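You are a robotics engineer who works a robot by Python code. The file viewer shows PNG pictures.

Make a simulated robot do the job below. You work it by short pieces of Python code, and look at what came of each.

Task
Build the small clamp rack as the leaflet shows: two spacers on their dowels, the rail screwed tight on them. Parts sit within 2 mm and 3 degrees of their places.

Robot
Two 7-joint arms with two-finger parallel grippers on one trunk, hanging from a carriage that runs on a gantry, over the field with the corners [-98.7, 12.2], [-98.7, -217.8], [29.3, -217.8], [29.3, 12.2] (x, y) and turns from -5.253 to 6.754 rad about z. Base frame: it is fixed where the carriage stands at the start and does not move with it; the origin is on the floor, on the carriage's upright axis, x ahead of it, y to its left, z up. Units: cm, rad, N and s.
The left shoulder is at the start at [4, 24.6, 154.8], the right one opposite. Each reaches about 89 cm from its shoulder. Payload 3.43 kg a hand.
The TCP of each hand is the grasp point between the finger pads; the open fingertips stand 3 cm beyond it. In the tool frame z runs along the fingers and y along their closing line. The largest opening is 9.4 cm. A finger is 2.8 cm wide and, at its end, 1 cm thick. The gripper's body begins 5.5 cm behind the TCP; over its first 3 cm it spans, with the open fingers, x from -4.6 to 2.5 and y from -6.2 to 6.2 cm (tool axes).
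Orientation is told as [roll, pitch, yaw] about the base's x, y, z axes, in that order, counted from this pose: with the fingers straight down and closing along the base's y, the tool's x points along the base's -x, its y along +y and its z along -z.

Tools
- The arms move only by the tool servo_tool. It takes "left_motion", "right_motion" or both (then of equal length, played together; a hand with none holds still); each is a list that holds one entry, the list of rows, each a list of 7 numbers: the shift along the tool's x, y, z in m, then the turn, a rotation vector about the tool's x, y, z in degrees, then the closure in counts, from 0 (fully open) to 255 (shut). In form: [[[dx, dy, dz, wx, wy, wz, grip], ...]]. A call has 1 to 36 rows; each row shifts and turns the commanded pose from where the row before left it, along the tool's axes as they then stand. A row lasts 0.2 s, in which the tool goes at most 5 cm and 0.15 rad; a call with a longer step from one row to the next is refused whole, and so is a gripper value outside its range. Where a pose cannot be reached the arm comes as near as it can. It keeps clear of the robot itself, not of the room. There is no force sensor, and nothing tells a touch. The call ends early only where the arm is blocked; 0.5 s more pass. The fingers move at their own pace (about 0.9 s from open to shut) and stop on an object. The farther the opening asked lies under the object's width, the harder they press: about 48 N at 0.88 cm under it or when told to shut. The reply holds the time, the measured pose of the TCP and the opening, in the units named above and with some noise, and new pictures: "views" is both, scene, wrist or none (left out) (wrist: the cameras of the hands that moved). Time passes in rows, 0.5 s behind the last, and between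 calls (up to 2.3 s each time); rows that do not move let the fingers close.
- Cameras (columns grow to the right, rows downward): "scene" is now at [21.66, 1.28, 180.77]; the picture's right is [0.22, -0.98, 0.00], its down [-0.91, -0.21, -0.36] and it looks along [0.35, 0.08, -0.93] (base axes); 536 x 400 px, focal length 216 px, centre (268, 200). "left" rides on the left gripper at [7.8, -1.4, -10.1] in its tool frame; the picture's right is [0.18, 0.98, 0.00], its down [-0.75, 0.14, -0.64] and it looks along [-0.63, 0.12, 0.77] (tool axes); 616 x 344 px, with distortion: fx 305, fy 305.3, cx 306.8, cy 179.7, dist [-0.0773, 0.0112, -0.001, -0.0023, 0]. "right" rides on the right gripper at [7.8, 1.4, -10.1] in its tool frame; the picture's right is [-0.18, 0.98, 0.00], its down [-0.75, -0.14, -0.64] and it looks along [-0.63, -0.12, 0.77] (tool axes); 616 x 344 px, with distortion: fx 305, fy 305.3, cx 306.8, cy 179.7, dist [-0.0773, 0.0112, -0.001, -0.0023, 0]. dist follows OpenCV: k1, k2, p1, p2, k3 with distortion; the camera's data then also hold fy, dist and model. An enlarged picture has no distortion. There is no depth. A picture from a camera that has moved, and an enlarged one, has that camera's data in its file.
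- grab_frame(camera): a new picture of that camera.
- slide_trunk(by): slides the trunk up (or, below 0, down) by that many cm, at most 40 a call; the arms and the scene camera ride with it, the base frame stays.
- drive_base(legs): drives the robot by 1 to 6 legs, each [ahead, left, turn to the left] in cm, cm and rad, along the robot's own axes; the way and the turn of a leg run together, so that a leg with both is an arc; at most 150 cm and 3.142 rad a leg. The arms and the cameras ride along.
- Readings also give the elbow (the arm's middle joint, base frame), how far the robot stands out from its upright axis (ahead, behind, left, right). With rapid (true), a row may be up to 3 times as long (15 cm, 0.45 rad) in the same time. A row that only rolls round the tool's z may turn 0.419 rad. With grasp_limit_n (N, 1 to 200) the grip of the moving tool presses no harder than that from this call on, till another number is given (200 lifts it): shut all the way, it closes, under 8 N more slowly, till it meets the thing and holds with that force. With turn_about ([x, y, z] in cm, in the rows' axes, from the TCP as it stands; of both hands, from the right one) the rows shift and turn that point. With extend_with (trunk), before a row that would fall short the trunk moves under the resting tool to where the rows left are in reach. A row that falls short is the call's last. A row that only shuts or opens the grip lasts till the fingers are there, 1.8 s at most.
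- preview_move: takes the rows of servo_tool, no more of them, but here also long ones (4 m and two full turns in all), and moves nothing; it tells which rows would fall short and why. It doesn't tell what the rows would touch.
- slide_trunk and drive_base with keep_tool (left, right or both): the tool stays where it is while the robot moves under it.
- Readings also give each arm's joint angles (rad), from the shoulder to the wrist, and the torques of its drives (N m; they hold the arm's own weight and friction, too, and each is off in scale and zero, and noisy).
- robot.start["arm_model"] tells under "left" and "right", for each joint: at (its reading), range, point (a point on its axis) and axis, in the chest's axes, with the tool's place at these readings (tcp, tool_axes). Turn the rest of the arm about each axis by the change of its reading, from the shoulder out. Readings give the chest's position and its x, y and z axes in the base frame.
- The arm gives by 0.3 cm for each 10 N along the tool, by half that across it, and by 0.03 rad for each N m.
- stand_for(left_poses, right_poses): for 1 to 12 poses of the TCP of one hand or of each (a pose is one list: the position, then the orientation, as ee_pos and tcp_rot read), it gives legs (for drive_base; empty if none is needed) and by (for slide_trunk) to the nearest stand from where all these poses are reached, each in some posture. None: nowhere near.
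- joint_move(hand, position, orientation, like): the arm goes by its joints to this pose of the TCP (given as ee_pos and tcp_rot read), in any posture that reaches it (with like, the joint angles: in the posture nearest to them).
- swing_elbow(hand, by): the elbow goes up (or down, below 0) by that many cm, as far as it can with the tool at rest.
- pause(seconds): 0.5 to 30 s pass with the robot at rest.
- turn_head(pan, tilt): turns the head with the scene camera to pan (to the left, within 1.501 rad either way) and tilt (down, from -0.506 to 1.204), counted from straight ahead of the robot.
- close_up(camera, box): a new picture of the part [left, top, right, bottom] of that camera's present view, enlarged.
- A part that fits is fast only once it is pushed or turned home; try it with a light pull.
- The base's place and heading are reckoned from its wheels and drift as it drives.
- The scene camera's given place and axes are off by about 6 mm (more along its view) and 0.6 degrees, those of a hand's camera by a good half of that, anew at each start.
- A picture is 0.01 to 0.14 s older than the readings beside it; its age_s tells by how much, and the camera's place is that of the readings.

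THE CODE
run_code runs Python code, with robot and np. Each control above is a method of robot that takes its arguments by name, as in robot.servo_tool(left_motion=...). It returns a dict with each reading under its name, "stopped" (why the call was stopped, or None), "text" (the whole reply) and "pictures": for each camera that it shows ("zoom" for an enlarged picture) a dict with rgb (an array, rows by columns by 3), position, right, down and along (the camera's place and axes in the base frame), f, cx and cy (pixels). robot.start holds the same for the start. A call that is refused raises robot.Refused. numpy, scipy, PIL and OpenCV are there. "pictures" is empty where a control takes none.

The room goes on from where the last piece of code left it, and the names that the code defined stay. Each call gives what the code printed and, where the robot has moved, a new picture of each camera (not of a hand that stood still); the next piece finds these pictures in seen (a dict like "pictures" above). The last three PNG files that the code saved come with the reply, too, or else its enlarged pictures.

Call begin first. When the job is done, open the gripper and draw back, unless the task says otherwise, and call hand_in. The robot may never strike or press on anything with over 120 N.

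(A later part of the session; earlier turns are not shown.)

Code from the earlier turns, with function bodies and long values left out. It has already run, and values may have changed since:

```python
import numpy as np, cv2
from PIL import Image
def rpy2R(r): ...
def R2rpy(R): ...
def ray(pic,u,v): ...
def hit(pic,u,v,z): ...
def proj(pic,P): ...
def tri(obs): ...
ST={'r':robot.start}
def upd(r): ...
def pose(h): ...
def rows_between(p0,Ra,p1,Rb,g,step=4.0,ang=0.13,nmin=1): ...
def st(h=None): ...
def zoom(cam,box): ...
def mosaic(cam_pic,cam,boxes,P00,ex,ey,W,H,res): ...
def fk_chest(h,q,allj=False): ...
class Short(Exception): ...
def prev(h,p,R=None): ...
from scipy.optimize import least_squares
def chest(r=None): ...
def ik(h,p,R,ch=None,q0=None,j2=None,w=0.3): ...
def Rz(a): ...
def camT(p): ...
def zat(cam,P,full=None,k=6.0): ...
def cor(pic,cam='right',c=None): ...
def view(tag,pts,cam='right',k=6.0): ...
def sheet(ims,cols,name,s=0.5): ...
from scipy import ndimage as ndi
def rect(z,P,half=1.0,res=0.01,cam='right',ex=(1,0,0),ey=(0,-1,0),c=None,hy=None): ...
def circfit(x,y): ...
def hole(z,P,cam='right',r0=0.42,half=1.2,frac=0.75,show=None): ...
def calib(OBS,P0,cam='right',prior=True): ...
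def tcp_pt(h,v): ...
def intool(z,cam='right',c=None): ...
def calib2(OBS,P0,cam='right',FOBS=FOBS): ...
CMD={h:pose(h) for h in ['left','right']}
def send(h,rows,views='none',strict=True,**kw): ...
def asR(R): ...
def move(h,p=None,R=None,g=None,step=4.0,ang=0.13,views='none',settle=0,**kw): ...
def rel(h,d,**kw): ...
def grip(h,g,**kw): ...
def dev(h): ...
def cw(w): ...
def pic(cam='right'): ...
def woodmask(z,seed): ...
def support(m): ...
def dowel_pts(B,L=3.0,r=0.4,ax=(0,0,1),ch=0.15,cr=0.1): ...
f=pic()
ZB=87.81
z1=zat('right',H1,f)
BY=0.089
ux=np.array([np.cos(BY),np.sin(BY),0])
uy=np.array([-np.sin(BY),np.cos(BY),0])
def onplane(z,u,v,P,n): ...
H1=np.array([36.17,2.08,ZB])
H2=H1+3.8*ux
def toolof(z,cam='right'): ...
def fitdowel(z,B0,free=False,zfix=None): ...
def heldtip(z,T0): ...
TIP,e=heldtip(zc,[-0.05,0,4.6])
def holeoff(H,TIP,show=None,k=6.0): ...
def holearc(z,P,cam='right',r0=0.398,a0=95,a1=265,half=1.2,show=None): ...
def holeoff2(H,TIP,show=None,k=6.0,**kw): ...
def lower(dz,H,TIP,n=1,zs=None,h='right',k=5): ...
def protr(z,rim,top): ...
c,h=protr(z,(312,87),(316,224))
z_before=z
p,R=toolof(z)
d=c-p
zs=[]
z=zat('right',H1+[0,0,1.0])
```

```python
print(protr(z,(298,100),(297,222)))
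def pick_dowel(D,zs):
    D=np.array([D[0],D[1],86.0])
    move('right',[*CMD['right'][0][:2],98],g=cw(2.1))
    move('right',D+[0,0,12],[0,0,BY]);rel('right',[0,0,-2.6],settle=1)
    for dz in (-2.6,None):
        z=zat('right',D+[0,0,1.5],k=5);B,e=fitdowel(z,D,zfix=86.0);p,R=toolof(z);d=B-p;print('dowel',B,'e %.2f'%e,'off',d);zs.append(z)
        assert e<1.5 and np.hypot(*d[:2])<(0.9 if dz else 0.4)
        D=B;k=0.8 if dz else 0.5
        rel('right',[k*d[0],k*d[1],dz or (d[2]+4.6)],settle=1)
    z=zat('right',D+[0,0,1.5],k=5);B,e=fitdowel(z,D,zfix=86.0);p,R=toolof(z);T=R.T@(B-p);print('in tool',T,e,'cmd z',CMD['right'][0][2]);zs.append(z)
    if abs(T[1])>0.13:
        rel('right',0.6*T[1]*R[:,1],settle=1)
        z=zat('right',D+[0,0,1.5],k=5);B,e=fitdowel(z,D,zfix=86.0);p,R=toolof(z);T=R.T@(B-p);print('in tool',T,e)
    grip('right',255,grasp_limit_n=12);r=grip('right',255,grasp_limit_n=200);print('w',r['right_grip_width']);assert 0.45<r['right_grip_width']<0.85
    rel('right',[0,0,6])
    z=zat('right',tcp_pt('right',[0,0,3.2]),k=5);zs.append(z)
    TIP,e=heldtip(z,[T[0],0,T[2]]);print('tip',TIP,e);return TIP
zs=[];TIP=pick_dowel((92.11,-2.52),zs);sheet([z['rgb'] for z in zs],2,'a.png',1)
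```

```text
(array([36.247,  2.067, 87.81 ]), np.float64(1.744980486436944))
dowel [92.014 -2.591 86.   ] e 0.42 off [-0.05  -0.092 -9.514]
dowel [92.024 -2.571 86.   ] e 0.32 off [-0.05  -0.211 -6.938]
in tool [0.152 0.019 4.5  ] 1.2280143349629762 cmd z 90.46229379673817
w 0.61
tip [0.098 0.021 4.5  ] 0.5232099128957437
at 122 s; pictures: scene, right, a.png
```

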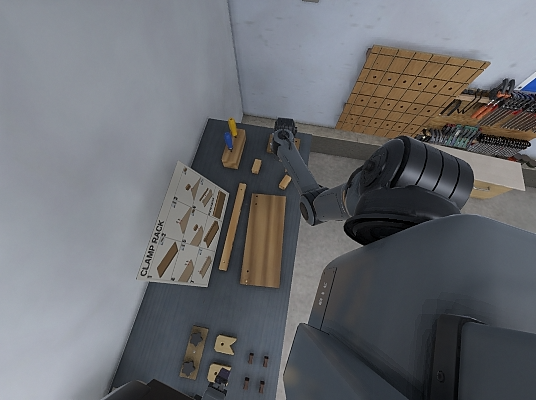

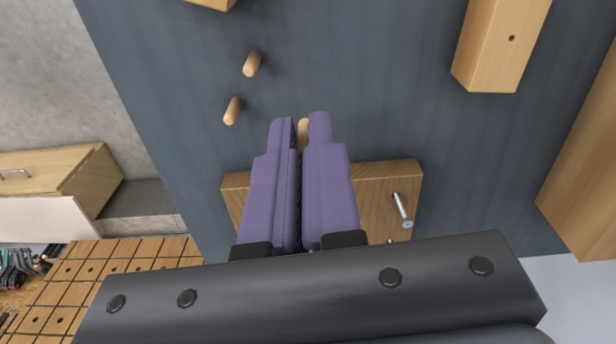

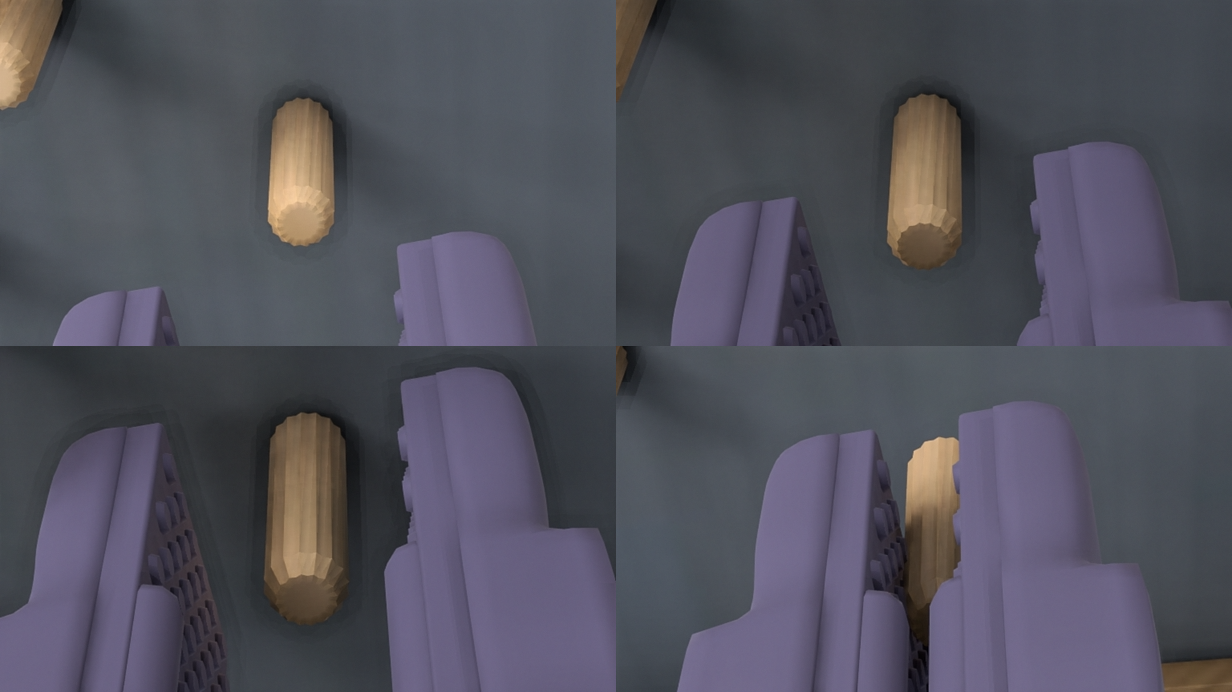

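```python
def align_dowel(H,TIP,zs):
    move('right',H+[0.15,-0.15,TIP[2]+5],[0,0,BY]);rel('right',[0,0,-2.6],settle=1)
    sh=[];d,z=holeoff(H,TIP,sh);zs.append(z['rgb']);assert np.hypot(*d[:2])<0.8
    Hn=hole(z,H)[0]
    rel('right',[0.7*d[0],0.7*d[1],d[2]+1.1],settle=1);d,z=holeoff2(Hn,TIP,sh,a0=105,a1=245)
    rel('right',[0.6*d[0],0.6*d[1],d[2]+0.45],settle=1);d,z=holeoff2(Hn,TIP,sh,a0=115,a1=235)
    for i in range(6):
        if np.hypot(*d[:2])<0.07: break
        rel('right',[0.55*d[0],0.55*d[1],-0.03],settle=1);d,z=holeoff2(Hn,TIP,sh,a0=115,a1=235)
    zs+= [z['rgb'],sh[-1]];return d
move('right',[80,-2,98],[0,0,BY])
zs=[];d=align_dowel(H2,TIP,zs);sheet(zs,2,'a.png',1)
```

```text
hole [40.034  2.387 87.81 ] r 0.403 e 0.0036 off [-0.005  0.123 -2.456] cam-cmd [0.027 0.011 0.057] dev [-0.125 -0.018  0.02 ] [-0.005 -0.    -0.002]
hole [39.928  2.463 87.81 ] e 0.0014 off [-0.066  0.091 -1.095] cam-cmd [-0.019  0.041  0.052] dev [-0.182 -0.034  0.117] [-0.005 -0.    -0.002]
hole [40.016  2.495 87.81 ] e 0.0037 off [-0.003 -0.102 -0.456] cam-cmd [0.05  0.207 0.058] dev [-0.072  0.102  0.062] [-0.008 -0.001  0.001]
hole [40.017  2.484 87.81 ] e 0.0035 off [ 0.094 -0.057 -0.509] cam-cmd [-0.052  0.198  0.141] dev [-0.161  0.168 -0.058] [-0.004 -0.     0.001]
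hole [40.01   2.471 87.81 ] e 0.0037 off [ 0.087 -0.055 -0.499] cam-cmd [-0.104  0.216  0.161] dev [-0.212  0.189 -0.028] [-0.004 -0.     0.001]
hole [39.887  2.461 87.81 ] e 0.0036 off [-0.107  0.057 -0.302] cam-cmd [-0.075  0.143 -0.006] dev [ 0.01   0.099 -0.038] [-0.004 -0.     0.001]
hole [39.9    2.452 87.81 ] e 0.0037 off [-0.073  0.039 -0.311] cam-cmd [-0.037  0.118  0.033] dev [0.048 0.088 0.002] [-0.004 -0.     0.001]
hole [39.952  2.426 87.81 ] e 0.0037 off [-0.03  -0.039 -0.054] cam-cmd [ 0.021  0.139 -0.195] dev [-0.081 -0.004 -0.028] [-0.004 -0.     0.001]
at 130 s; pictures: scene, right, a.png
```

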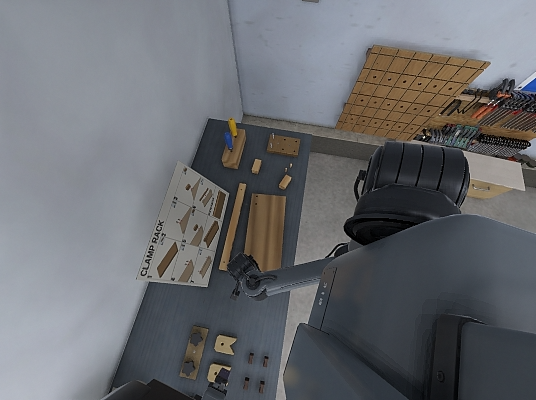

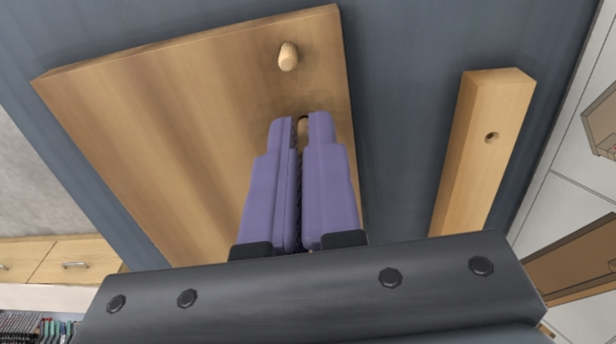

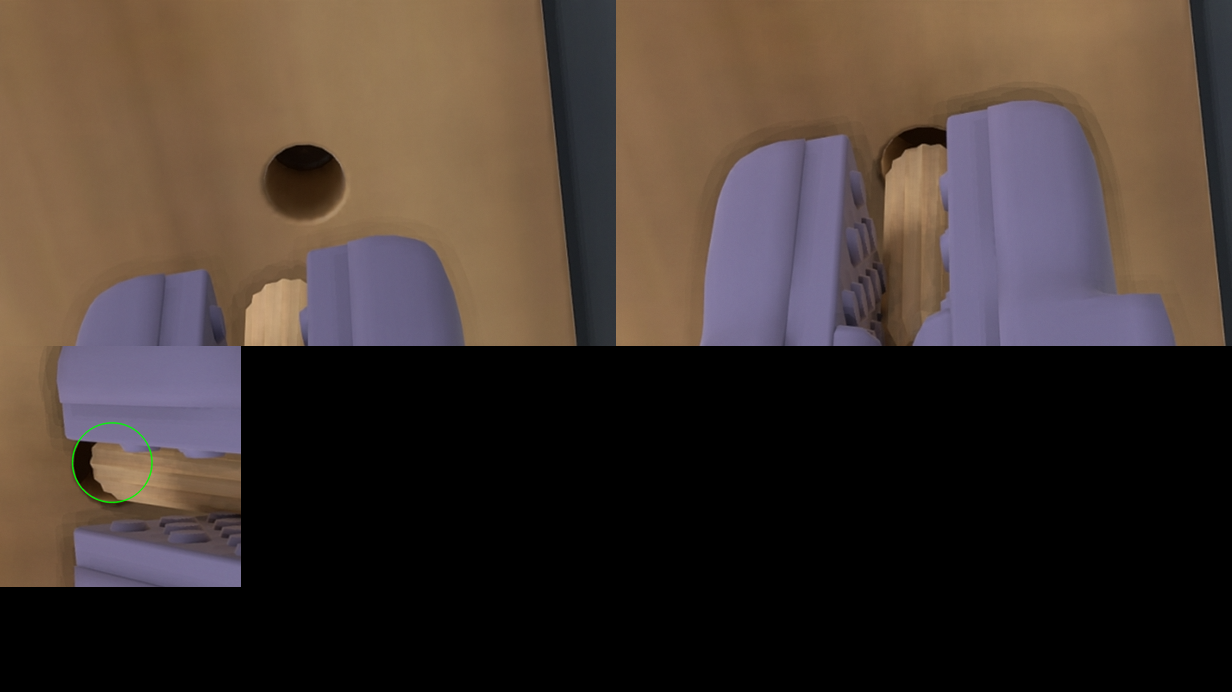

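```python
def push_dowel(H,TIP,zs):
    zz=[];lower(0.45,H,TIP,2,zz)
    p,R=toolof(zz[-1]);assert (p+R@TIP)[2]-H[2]<-0.22,'not entering'
    while CMD['right'][0][2]-TIP[2]-H[2]>-1.5: lower(0.4,H,TIP,1,zz)
    p,R=toolof(zz[-1]);assert (p+R@TIP)[2]-H[2]<-0.7,'not in'
    zs.append(zz[-1]['rgb'])
    rel('right',[0,0,0.45]);grip('right',cw(2.1));rel('right',[0,0,3.0]);z=zat('right',H+[0,0,1.0]);zs.append(z['rgb'])
    grip('right',255)
    move('right',[*CMD['right'][0][:2],ZB+2.3+3.0+0.3],settle=1)
    zz=[];lower(0.5,H,np.array([0,0,3.0]),2,zz);lower(0.4,H,np.array([0,0,3.0]),3,zz)
    rel('right',[0,0,4.0]);grip('right',cw(2.6));z=zat('right',H+[0,0,1.0]);zs.append(z['rgb']);return z
zs=[];z=push_dowel(H2,TIP,zs);sheet(zs,2,'a.png',1)
```

```text
tipz-H -0.16 cam-cmd [0.008 0.052 0.045] dev [-0.031  0.046  0.072] [-0.004 -0.     0.001] [4.53, -8.45, -1.28, 9.75]
tipz-H -0.44 cam-cmd [-0.03   0.113  0.215] dev [-0.091  0.046  0.222] [-0.004 -0.     0.001] [4.43, -7.57, -1.07, 7.74]
tipz-H -0.87 cam-cmd [-0.05   0.077  0.179] dev [-0.101  0.016  0.242] [-0.004 -0.    -0.001] [3.9, -6.6, -0.53, 6.03]
tipz-H -1.30 cam-cmd [0.059 0.124 0.149] dev [-0.161 -0.074  0.192] [-0.004 -0.     0.001] [3.9, -6.68, -2.22, 6.74]
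tipz-H -1.58 cam-cmd [-0.032  0.013  0.268] dev [-0.001 -0.014  0.312] [-0.003 -0.     0.001] [3.81, -7.24, -0.81, 6.45]
tipz-H 2.15 cam-cmd [-0.051  0.181  0.045] dev [-0.001  0.226 -0.01 ] [-0.004 -0.     0.001] [4.27, -8.06, -1.63, 9.56]
tipz-H 2.16 cam-cmd [-0.124  0.294  0.558] dev [-0.051  0.256  0.47 ] [-0.007  0.002  0.001] [2.85, -4.66, -0.31, 5.28]
tipz-H 1.94 cam-cmd [-0.211  0.36   0.735] dev [-0.081  0.226  0.69 ] [-0.008  0.002  0.001] [3.05, -4.53, -0.55, 4.38]
tipz-H 1.70 cam-cmd [-0.081  0.226  0.904] dev [-0.181  0.116  0.96 ] [-0.005  0.004  0.001] [-0.27, -4.75, 0.23, 1.59]
tipz-H 1.83 cam-cmd [-0.097  0.405  1.43 ] dev [-0.171  0.126  1.35 ] [-0.005  0.006  0.001] [-1.7, -2.24, 0.56, -2.67]
at 142 s; pictures: scene, right, a.png
```

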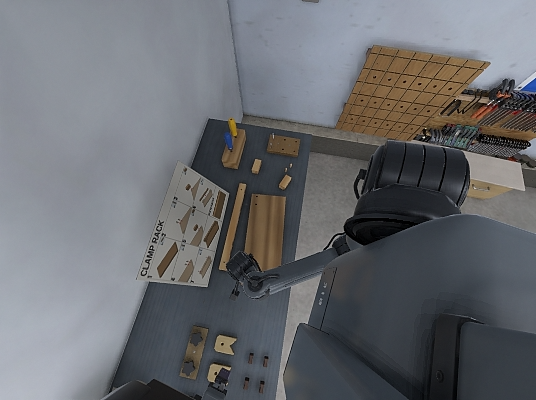

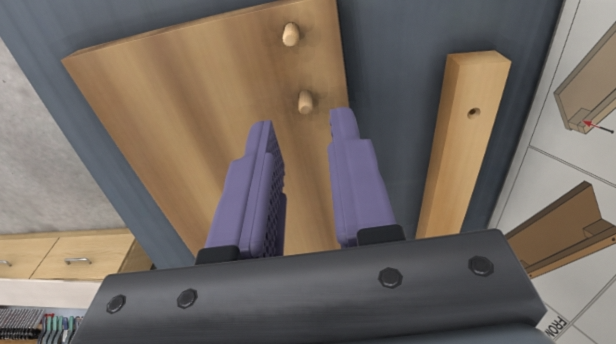

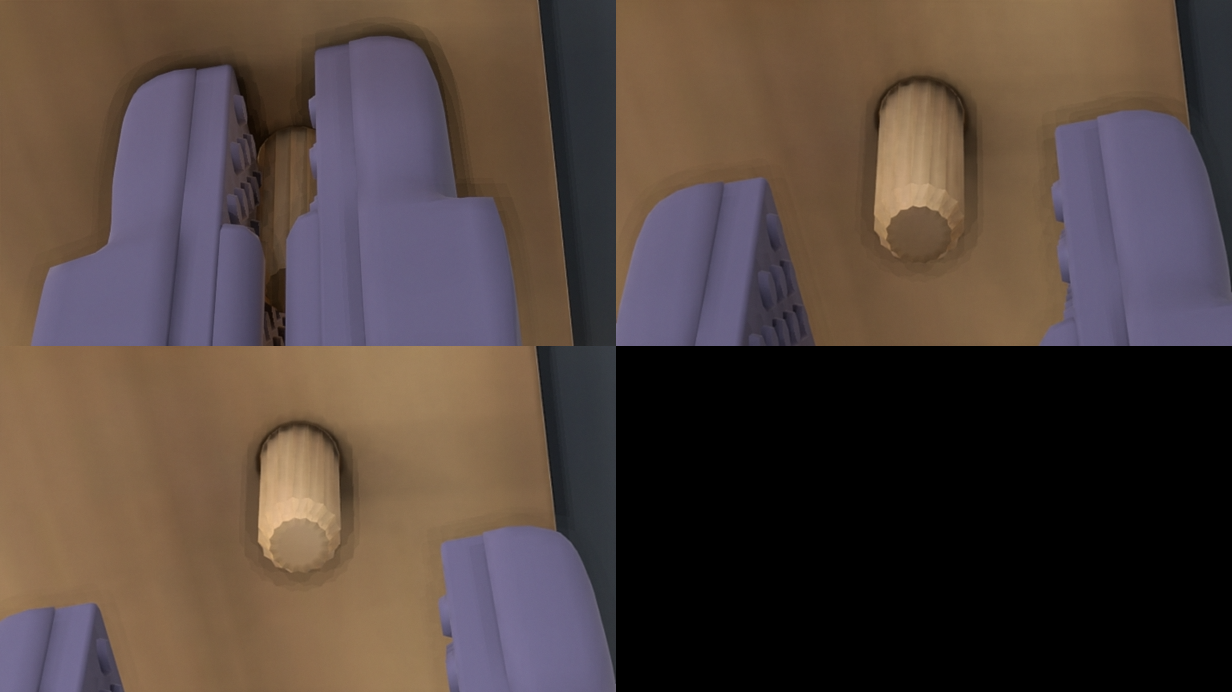

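```python
print(protr(z,(301,80),(298,197)))
move('right',[41,2,98]);move('right',[70,4,99],[0,0,BY],g=cw(5))
SP1=np.array([89.2,8.89,89.3])
move('right',SP1+[0,0,10],[0,0,BY],settle=2);st('right')
z=zat('right',SP1-[0,0,0.6],k=2.4)
im=rect(z,SP1,4.2,0.01,hy=2.5);Image.fromarray(im).save('b.png');Image.fromarray(z['rgb']).save('a.png')
```

```text
(array([39.801,  2.442, 87.81 ]), np.float64(1.7268627996945014))
right [89.02, 8.96, 99.46] [-0.003, 0.003, 0.089] w 5.0 q [0.284, 0.15, 0.574, 1.196, 0.581, -1.508, 0.122] tq [16.5, 9.55, 0.47, 10.27, 0.01, 0.23, -0.09] el [61.88, -12.84, 123.71]
t 146.3 base [27.68, -22.7, 1.381] chest [27.91, -22.32, 154.8]
at 146 s; pictures: scene, right, b.png, a.png
```

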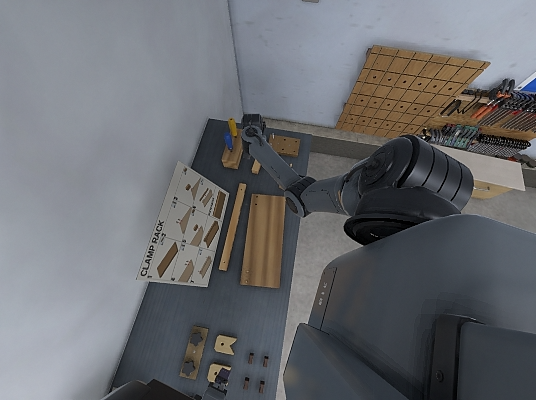

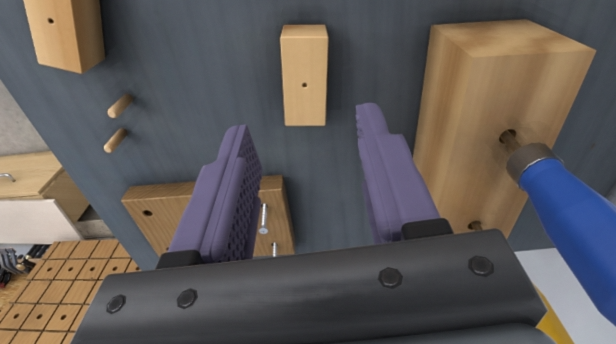

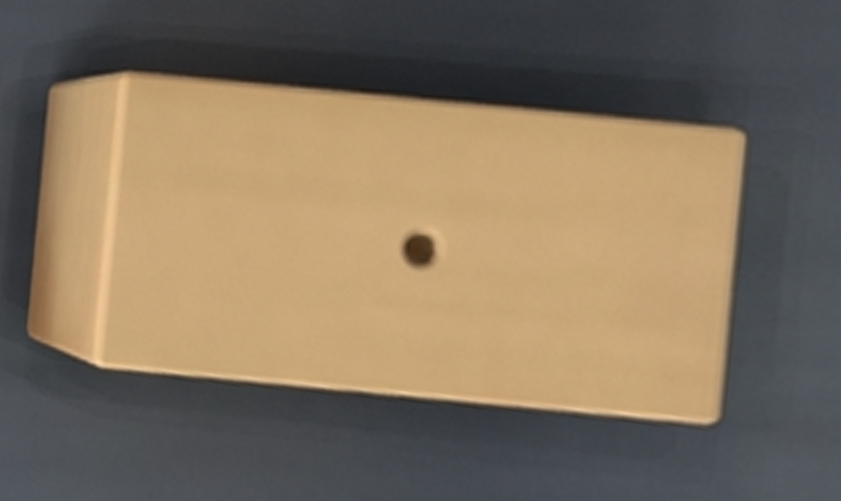

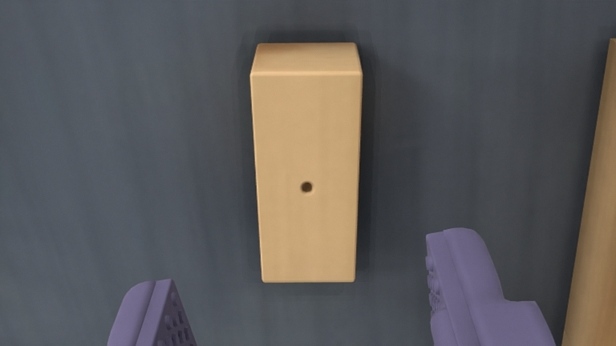

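```python
def woodness(z): 
    im=z['rgb'].astype(float);return ndi.gaussian_filter(im[...,0]-im[...,2],0.6)
def edgepts(zc,A,B,inside,w=12,n=25,img=None,minstep=25):
    img=woodness(zc) if img is None else img;A=np.array(A,float);B=np.array(B,float)
    P=A+np.linspace(0,1,n)[:,None]*(B-A);uv=proj(zc,P);t=uv[-1]-uv[0];t/=np.linalg.norm(t);nn=np.array([-t[1],t[0]])
    if (proj(zc,(A+B)/2+np.array(inside)*0.2)-proj(zc,(A+B)/2))@nn>0: nn=-nn
    out=[];s=np.arange(-w,w+0.01,0.25);H,W=img.shape
    for q in uv:
        pts=q+s[:,None]*nn
        if pts.min()<1 or pts[:,0].max()>W-2 or pts[:,1].max()>H-2: continue
        v=ndi.map_coordinates(img,[pts[:,1],pts[:,0]],order=1);g=ndi.gaussian_filter1d(v,2,order=1);i=np.argmin(g)
        if i<10 or i>len(s)-11 or v[i-10]-v[i+10]<minstep: continue
        ww=np.clip(-g[i-6:i+7],0,None);out.append(q+(s[i-6:i+7]@ww/ww.sum())*nn)
    return np.array(out).reshape(-1,2)
def linedist(zc,A,B,pts):
    if len(pts)==0: return np.zeros(0)
    n=np.cross(np.array(A)-zc['position'],np.array(B)-zc['position']);n/=np.linalg.norm(n)
    return np.array([ray(zc,*p)[1]@n for p in pts])*zc['f']
def fitedges(pics,segf,x0,iters=(14,5),prior=None,show=None,n=25):
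    x=np.array(x0,float)
    for w in iters:
        data=[(zc,i,edgepts(zc,A,B,ins,w,n)) for zc in pics for i,(A,B,ins) in enumerate(segf(x))]
        def f(x):
            S=segf(x);e=[linedist(zc,S[i][0],S[i][1],p) for zc,i,p in data]
            if prior is not None: e.append(np.atleast_1d(prior(x)))
            return np.concatenate(e)
        s=least_squares(f,x,loss='cauchy',f_scale=0.7);x=s.x
    if show is not None:
        for zc in pics:
            im=zc['rgb'].copy()
            for A,B,ins in segf(x):
                uv=proj(zc,np.array(A)+np.linspace(0,1,12)[:,None]*(np.array(B)-np.array(A)));cv2.polylines(im,[(np.clip(uv,-2000,2000)*16).astype(np.int32)],False,(0,255,0),1,cv2.LINE_AA,4)
            for z_,i,p in data:
                if z_ is zc:
                    for q in p: cv2.circle(im,(int(q[0]),int(q[1])),1,(255,0,0),-1)
            show.append(im)
    return x,np.median(abs(s.fun)),[len(p) for _,_,p in data]
def sp_segs(c,yaw,L,W,H,far=True):
    a=np.array([np.cos(yaw),np.sin(yaw),0]);b=np.array([-a[1],a[0],0]);c=np.array(c,float);T=c+[0,0,H]
    S=[(T-a*L*.45+s*b*W/2,T+a*L*(.45 if far else -0.22)+s*b*W/2,-s*b) for s in (-1,1)]
    S.append((c-a*L/2-b*W*.4,c-a*L/2+b*W*.4,a))
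    S+=[(c-a*L/2+s*b*W/2+[0,0,.3],T-a*L/2+s*b*W/2-[0,0,.3],-s*b) for s in (-1,1)]
    if far: S.append((T+a*L/2-b*W*.4,T+a*L/2+b*W*.4,-a))
    return S
sh=[];x,e,n=fitedges([cor(z)],lambda x:sp_segs([x[0],x[1],86.0],x[2],x[3],x[4],x[5]),[89.2,8.9,-0.094,6.25,2.97,3.3],show=sh);print(x,e,n)
print(hole(z,[x[0],x[1],86+x[5]],r0=0.16,half=0.6))
p,R=toolof(z);d=np.array([x[0],x[1],0])-p
rel('right',[0.8*d[0],0.8*d[1],-5],R=[0,0,x[2]],settle=1)
z2=zat('right',SP1-[0.5,0,0.6],k=2.0)
x2,e,n=fitedges([cor(z2)],lambda x:sp_segs([x[0],x[1],86.0],x[2],x[3],x[4],x[5]),x,show=sh);print(x2,e,n,toolof(z2)[0],R2rpy(toolof(z2)[1]))
sheet(sh,2,'a.png',1)
```

```text
[89.149  8.917 -0.093  6.123  2.948  3.521] 0.016817841604220167 [25, 25, 25, 25, 25, 25]
(array([89.095,  8.901, 89.521]), array([306.173, 186.707]), np.float64(0.16533995700659979), np.float64(0.002600430138549559))
[89.14   8.832 -0.092  6.203  2.968  3.318] 0.023721067322258475 [25, 25, 25, 25, 25, 25] [89.04   8.805 94.191] [-0.005 -0.002 -0.095]
at 147 s; pictures: scene, right, a.png
```

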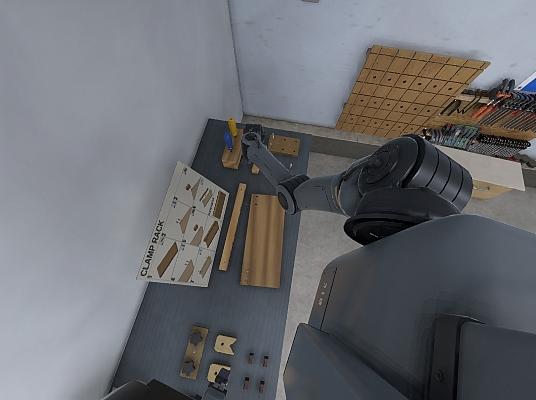

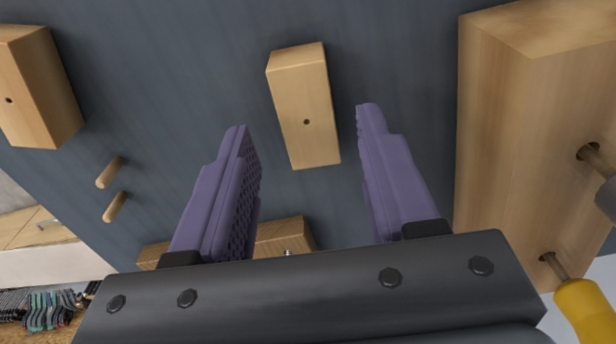

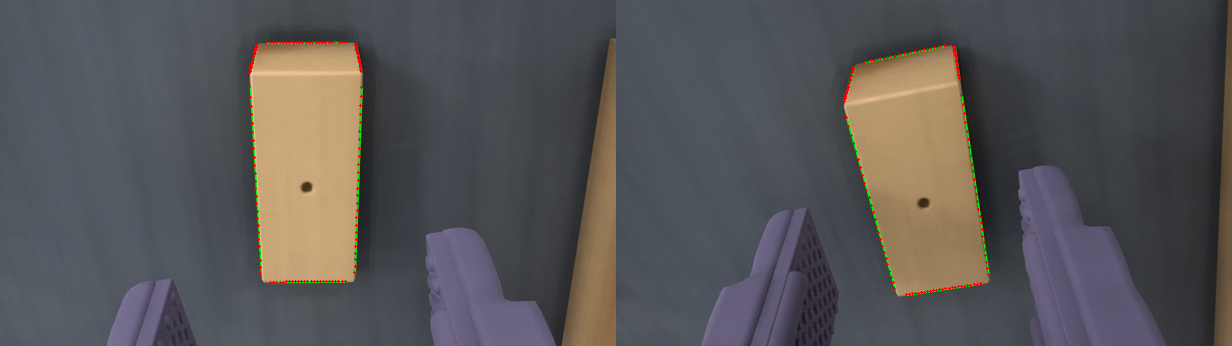

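```python
p,R=toolof(z2);d=np.array([x2[0],x2[1],0])-p
rel('right',[0.6*d[0],0.6*d[1],89.95-p[2]],settle=1)
def sp_meas(z,x0,show=None,far=True):
    x,e,n=fitedges([cor(z)],lambda x:sp_segs([x[0],x[1],86.0],x[2],SPL,SPW,SPH,far),x0[:3],show=show)
    Q=hole(z,[x[0],x[1],86+SPH],r0=0.16,half=0.5)[0];p,R=toolof(z)
    print('sp',x,e,n,'pilot',Q,'tool: bottom',R.T@(np.array([x[0],x[1],86.0])-p),'pilot',R.T@(Q-p),'dyaw %.4f'%(x[2]-R2rpy(R)[2]));return x,Q
SPL,SPW,SPH=6.22,2.97,3.3
sh=[];z3=zat('right',SP1-[0.8,0,0.6],k=1.6);x3,Q=sp_meas(z3,x2,sh)
grip('right',255,grasp_limit_n=15);r=grip('right',255,grasp_limit_n=200);print('w',r['right_grip_width'])
z4=zat('right',SP1-[0.8,0,0.6],k=1.6);x4,Q=sp_meas(z4,x3,sh)
rel('right',[0,0,7],settle=1);z5=zat('right',tcp_pt('right',[0.8,0,1.2]),k=1.6);sh.append(z5['rgb'])
sheet(sh,2,'a.png',1)
```

```text
sp [89.078  8.963 -0.09 ] 0.2909570689242145 [25, 25, 25, 25, 25, 25] pilot [89.007  8.954 89.3  ] tool: bottom [-0.083  0.157  4.057] pilot [-0.017  0.124  0.757] dyaw 0.0029
w 2.87
sp [89.233  8.932 -0.088] 0.24518929717674293 [17, 7, 25, 25, 25, 23] pilot [89.175  8.902 89.3  ] tool: bottom [-0.081  0.031  4.081] pilot [-0.034 -0.014  0.781] dyaw 0.0045
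at 151 s; pictures: scene, right, a.png
```

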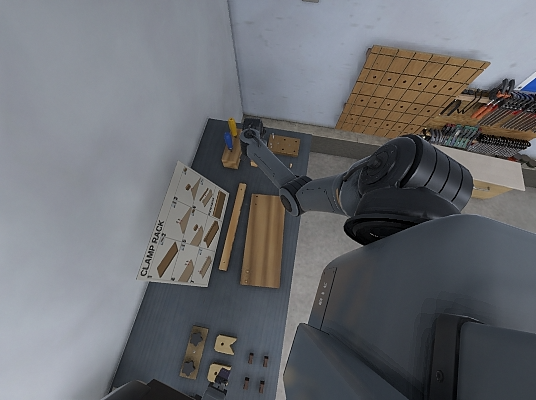

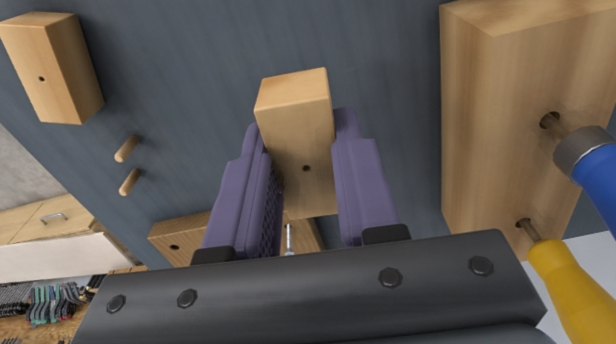

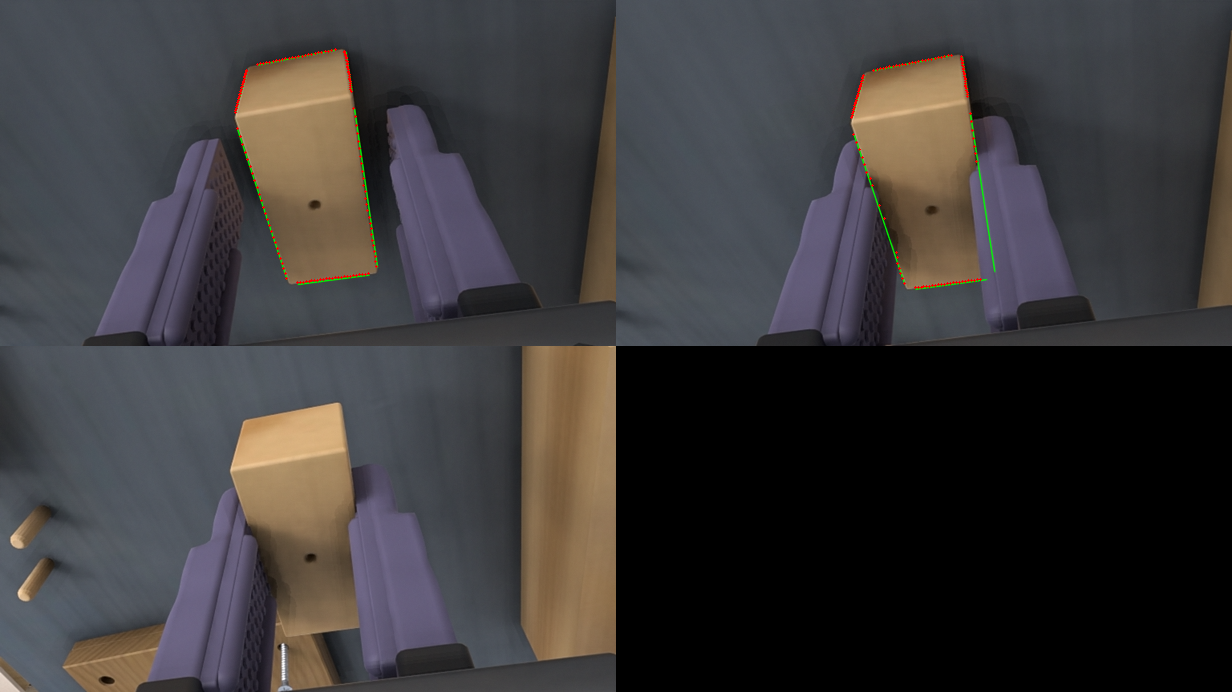

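```python
SPT=np.array([-0.05,0.0,4.07])
h1=hole(z1,H1)[0]
def bsegs(h,yaw,de,ds,dw,zoff=0,ye=(-12,2.0),xs=(-1.0,8),other=True):
    a=np.array([np.cos(yaw),np.sin(yaw),0]);b=np.array([-a[1],a[0],0]);h=np.array([h[0],h[1],ZB+zoff])
    S=[(h-a*de+b*ye[0]-[0,0,1.8],h-a*de+b*ye[1]-[0,0,1.8],a),(h+b*ds+a*xs[0],h+b*ds+a*xs[1],-b)]
    if other: S.append((h-b*dw-a*1.0,h-b*dw+a*3,b))
    return S
sh=[]
x,e,n=fitedges([cor(z1)],lambda x:bsegs(h1,x[0],x[1],x[2],0,ye=(-3,2),xs=(-1,2),other=False),[BY,1.24,2.47],show=sh);print(x,e,n)
x_,e,n=fitedges([cor(f)],lambda x:bsegs(h1,x[0],x[1],x[2],x[3]),[BY,1.24,2.47,13.5],iters=(12,4),show=sh);print(x_,e,n)
sheet(sh,2,'a.png',1)
M12=(H1+H2)/2
move('right',[80,6,99],[0,0,BY]);move('right',M12+[0.1,-0.1,4.07+1.8+5],[0,0,BY]);rel('right',[0,0,-3],settle=1);st('right')
```

```text
[0.087 1.239 2.503] 0.04577481735553632 [16, 25]
[ 0.086  1.27   2.484 13.491] 0.015558345775114234 [25, 25, 25]
right [38.01, 2.47, 95.63] [-0.003, 0.004, 0.093] w 2.87 q [-0.215, 0.002, -0.761, 1.648, 1.059, -1.407, 0.984] tq [5.84, -6.71, -0.5, 9.64, 0.15, 0.15, -0.06] el [50.0, -27.77, 121.12]
t 155.9 base [27.69, -22.7, 1.381] chest [27.9, -22.33, 154.78]
at 156 s; pictures: scene, right, a.png
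```

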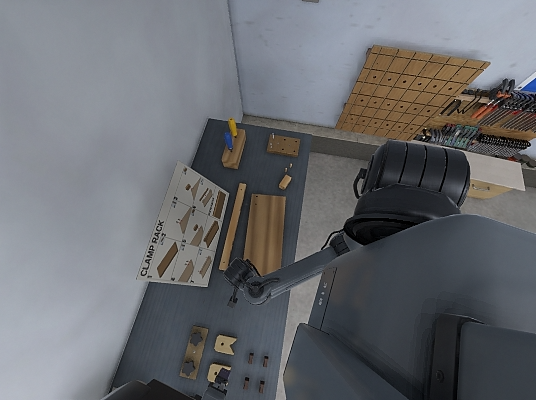

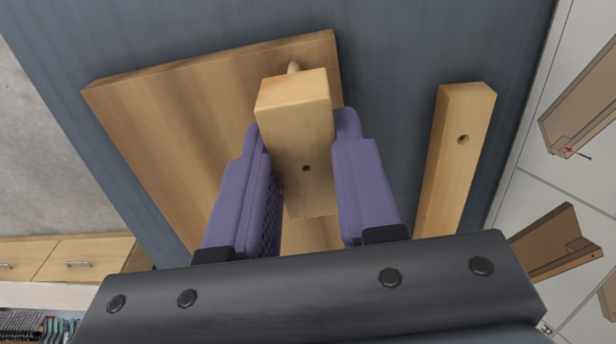

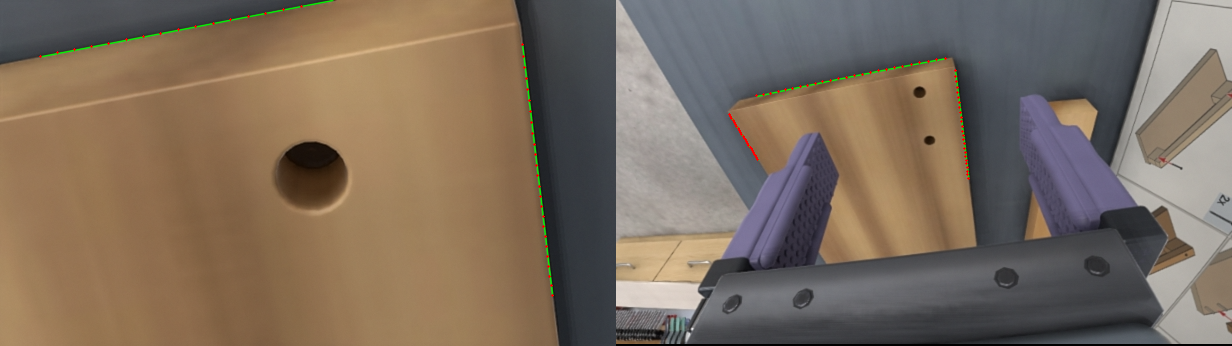

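```python
def board_near(show=None):
    f=pic();z=zat('right',H1-0.6*ux-uy*2.5,f,k=2.5)
    x,e,n=fitedges([cor(f),cor(z)],lambda x:bsegs(x[:2],x[2],1.25,2.5,13.49,x[3],ye=(-12,-2.5),xs=(-1.1,0.6)),[*H1[:2],BY,0],iters=(9,4),show=show,prior=lambda x:x[3]/0.3)
    return x,e,n,f
def spoff(show=None):
    x,e,n,f=board_near(show);p,R=toolof(f);M=np.array([x[0]+1.9*np.cos(x[2]),x[1]+1.9*np.sin(x[2]),ZB+x[3]]);d=M-(p+R@SPT);dy=x[2]-R2rpy(R)[2]-0.003
    print('board',x,'e %.2f'%e,n,'off',d,'dyaw %.4f'%dy,'rpy',R2rpy(R),'cam-cmd',p-CMD['right'][0]);return d,dy
def nudge(h,d,dyaw=0,**kw): return move(h,CMD[h][0]+np.array(d),Rz(dyaw)@CMD[h][1],**kw)
sh=[];d,dy=spoff(sh)
nudge('right',[0.7*d[0],0.7*d[1],d[2]+2.7],dy,settle=1);d,dy=spoff()
nudge('right',[0.6*d[0],0.6*d[1],d[2]+2.25],0.6*dy,settle=1);d,dy=spoff(sh)
sheet(sh,2,'a.png',1)
```

```text
board [36.093  2.071  0.091  0.058] e 0.08 [25, 25, 25, 23, 25, 0] off [-0.123 -0.273 -3.677] dyaw -0.0044 rpy [-0.002  0.001  0.092] cam-cmd [-0.101  0.373 -0.065]
board [35.998  1.939  0.089 -0.067] e 0.08 [25, 25, 25, 21, 25, 0] off [-0.172  0.064 -2.746] dyaw 0.0039 rpy [-0.001  0.003  0.082] cam-cmd [-0.052  0.088 -0.143]
board [35.962  2.062  0.089  0.081] e 0.09 [25, 25, 25, 21, 25, 0] off [-0.039  0.092 -2.305] dyaw 0.0043 rpy [-0.002  0.002  0.082] cam-cmd [-0.122  0.148  0.059]
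at 157 s; pictures: scene, right, a.png
```

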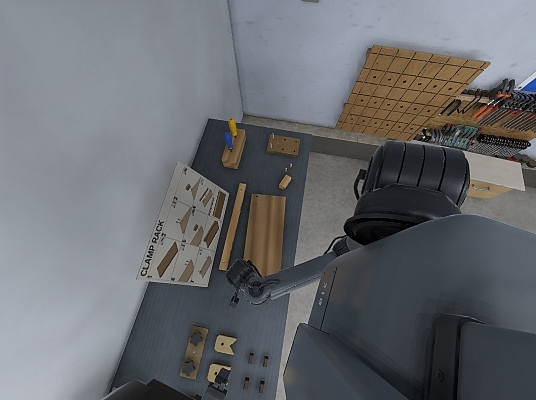

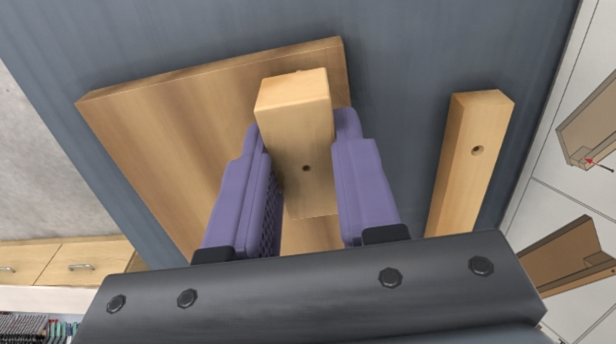

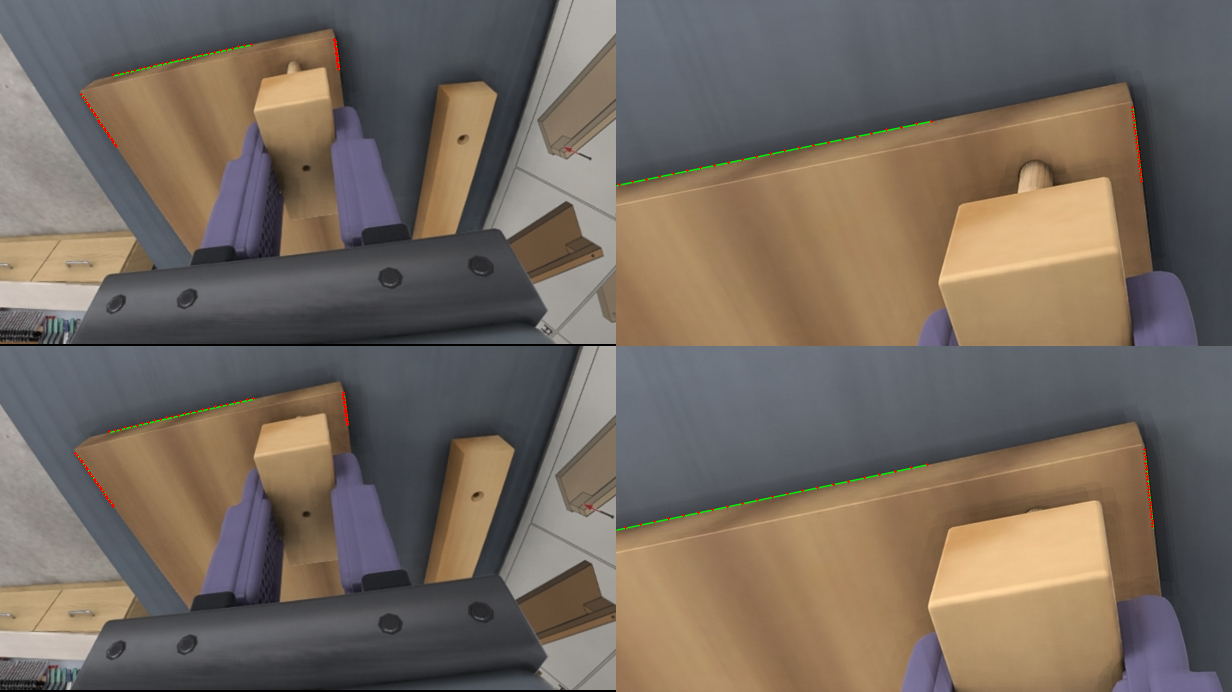

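```python
for i in range(4):
    if np.hypot(*d[:2])<0.06: break
    nudge('right',[0.55*d[0],0.55*d[1],-0.08],0.4*dy,settle=1);d,dy=spoff()
for i in range(4):
    rel('right',[0,0,-0.4],step=0.3);d,dy=spoff();print('   ',dev('right'),ST['r']['right_joint torques'][:4])
z=zat('right',H1,k=3)
```

```text
board [35.938  1.873  0.091 -0.089] e 0.11 [25, 25, 25, 20, 25, 0] off [ 0.024  0.11  -2.299] dyaw -0.0035 rpy [-0.003  0.001  0.092] cam-cmd [-0.195 -0.103 -0.037]
board [36.031  2.047  0.089 -0.02 ] e 0.03 [25, 25, 25, 21, 25, 0] off [ 0.03  -0.014 -2.292] dyaw -0.0039 rpy [-0.002  0.003  0.09 ] cam-cmd [-0.111  0.126  0.105]
board [35.984  2.134  0.09  -0.028] e 0.09 [25, 25, 25, 21, 25, 0] off [-0.057 -0.036 -1.851] dyaw -0.0041 rpy [-0.004  0.003  0.091] cam-cmd [-0.071  0.247  0.057]
    (array([0.055, 0.042, 0.023]), array([-0.004,  0.003,  0.007])) [4.52, -7.6, -1.29, 10.52]
board [35.989  1.898  0.087  0.017] e 0.11 [25, 25, 25, 20, 25, 0] off [ 0.074  0.012 -1.543] dyaw -0.0040 rpy [-0.002  0.002  0.088] cam-cmd [-0.202 -0.049  0.194]
    (array([-0.125,  0.072,  0.063]), array([-0.004,  0.003,  0.005])) [4.27, -7.59, -1.55, 9.08]
board [35.925  1.974  0.088 -0.034] e 0.05 [25, 25, 25, 20, 25, 0] off [ 0.069  0.009 -1.387] dyaw -0.0040 rpy [-0.003  0.     0.089] cam-cmd [-0.266  0.031  0.387]
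    (array([-0.255,  0.062,  0.423]), array([-0.004,  0.001,  0.005])) [3.95, -5.69, -0.43, 7.26]
board [36.059  1.92   0.09   0.018] e 0.10 [25, 25, 25, 20, 25, 0] off [ 0.067  0.008 -1.246] dyaw -0.0041 rpy [-0.002 -0.     0.091] cam-cmd [-0.132 -0.02   0.698]
    (array([-0.195,  0.002,  0.623]), array([-0.002,  0.001,  0.005])) [2.09, -4.03, -0.12, 4.85]
at 161 s; pictures: scene, right, 405_zoom.png, 408_zoom.png, 410_zoom.png
```

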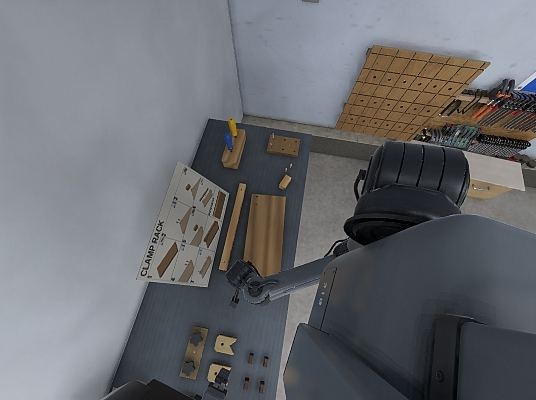

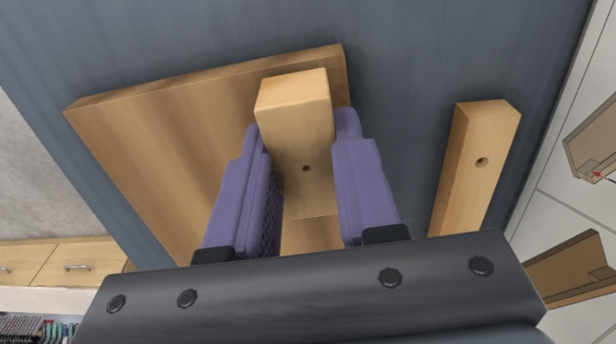

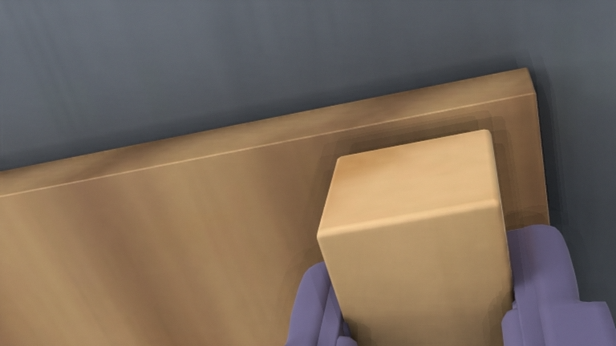

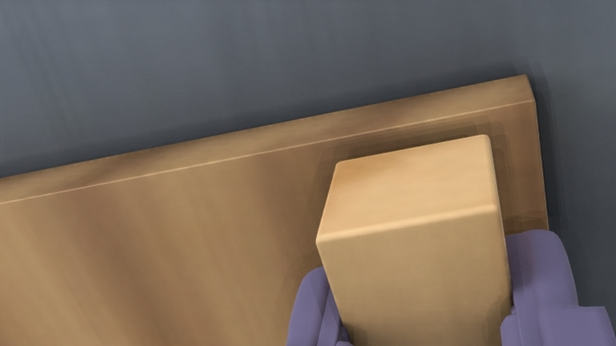

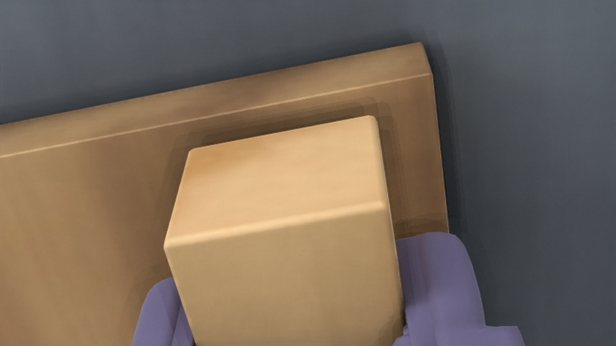

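```python
for i in range(3):
    rel('right',[0,0,-0.35],step=0.3);d,dy=spoff();print('   ',dev('right'),ST['r']['right_joint torques'][:4])
z=zat('right',H1,k=3)
```

```text
board [36.084  2.184  0.088 -0.038] e 0.08 [25, 25, 25, 20, 25, 0] off [ 0.07   0.01  -1.103] dyaw -0.0040 rpy [-0.002  0.001  0.089] cam-cmd [-0.105  0.238  0.849]
    (array([-0.335, -0.008,  0.923]), array([-0.004,  0.001,  0.005])) [2.7, -2.54, 0.92, 2.74]
board [35.946  2.061  0.09  -0.007] e 0.08 [25, 25, 25, 20, 25, 0] off [ 0.062  0.005 -0.96 ] dyaw -0.0023 rpy [-0.004 -0.001  0.089] cam-cmd [-0.244  0.131  1.087]
    (array([-0.265,  0.062,  1.003]), array([-0.003, -0.   ,  0.003])) [1.39, -4.26, 1.39, 0.84]
board [35.881  2.074  0.089  0.025] e 0.12 [25, 25, 25, 20, 25, 0] off [ 0.063  0.005 -0.82 ] dyaw -0.0023 rpy [-0.004  0.     0.088] cam-cmd [-0.306  0.143  1.328]
    (array([-0.305,  0.082,  1.313]), array([-0.003, -0.   ,  0.003])) [0.1, -2.58, 1.55, -0.56]
at 163 s; pictures: scene, right, 417_zoom.png, 420_zoom.png, 422_zoom.png
```

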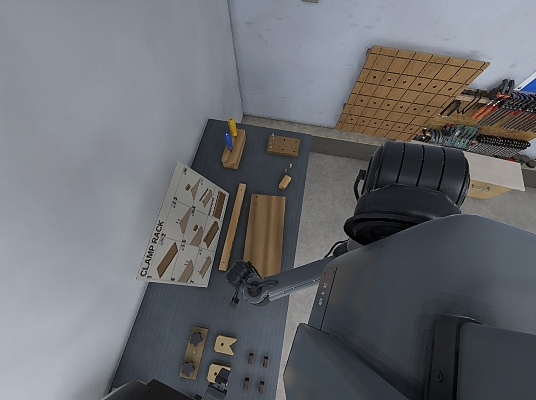

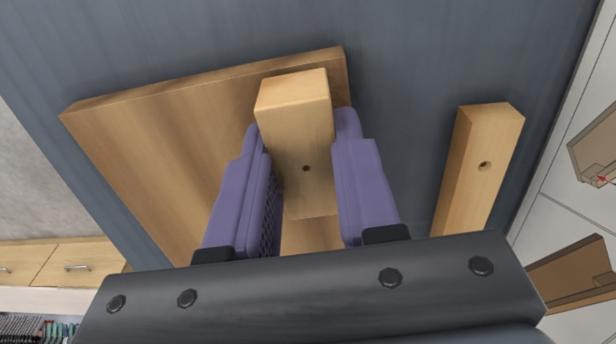

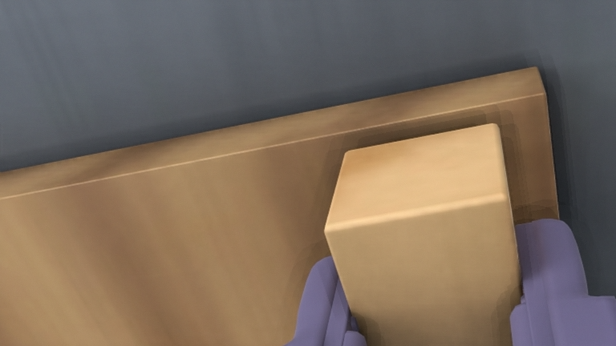

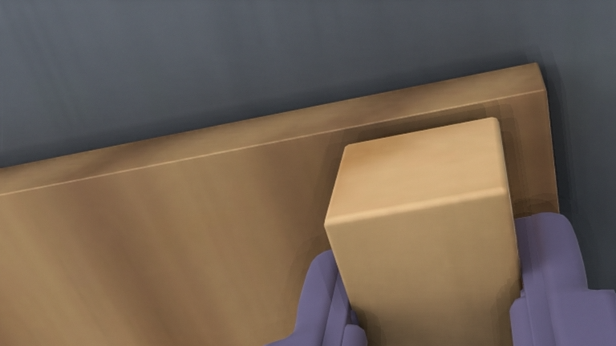

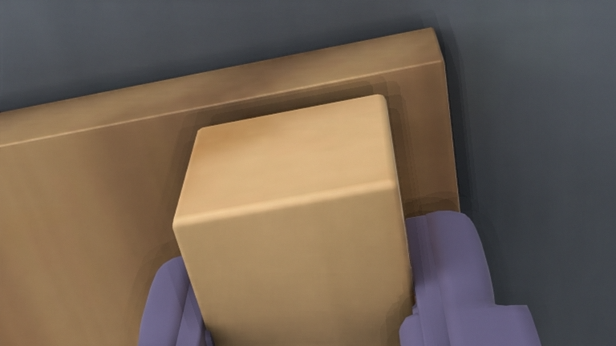

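```python
def pilot_tool():
    z=zat('right',tcp_pt('right',[0,0,0.77]),k=5);p,R=toolof(z);Q=hole(z,p+R@np.array([-0.03,0,0.77]),r0=0.16,half=0.6)[0];return R.T@(Q-p)
print(pilot_tool())
def give(h='right'):
    return 0.5*(dev(h)[0][2]+toolof(pic(h),h)[0][2]-CMD[h][0][2])
for i in range(7):
    rel('right',[0,0,-0.35],step=0.3);d,dy=spoff();g=give();pt=pilot_tool();print('   give %.2f'%g,ST['r']['right_joint torques'][:4],'pilot',pt)
    if g>2.55 or d[2]>-0.05 or pt[0]<-0.25: break
z=zat('right',H1,k=3)
```

```text
[-0.049  0.014  0.77 ]
board [35.981  2.071  0.089 -0.048] e 0.10 [25, 25, 25, 20, 25, 0] off [ 0.094  0.011 -0.628] dyaw -0.0036 rpy [-0.003  0.004  0.089] cam-cmd [-0.218  0.13   1.414]
   give 1.43 [0.84, -3.37, 0.57, -0.35] pilot [-0.153 -0.009  0.769]
board [35.927  2.047  0.088 -0.035] e 0.11 [25, 25, 25, 19, 25, 0] off [ 0.109  0.01  -0.341] dyaw -0.0034 rpy [-0.003  0.005  0.088] cam-cmd [-0.285  0.107  1.49 ]
   give 1.50 [0.73, -1.78, 1.11, -2.08] pilot [-0.355 -0.051  0.769]
at 164 s; pictures: scene, right, 434_zoom.png, 437_zoom.png, 439_zoom.png
```

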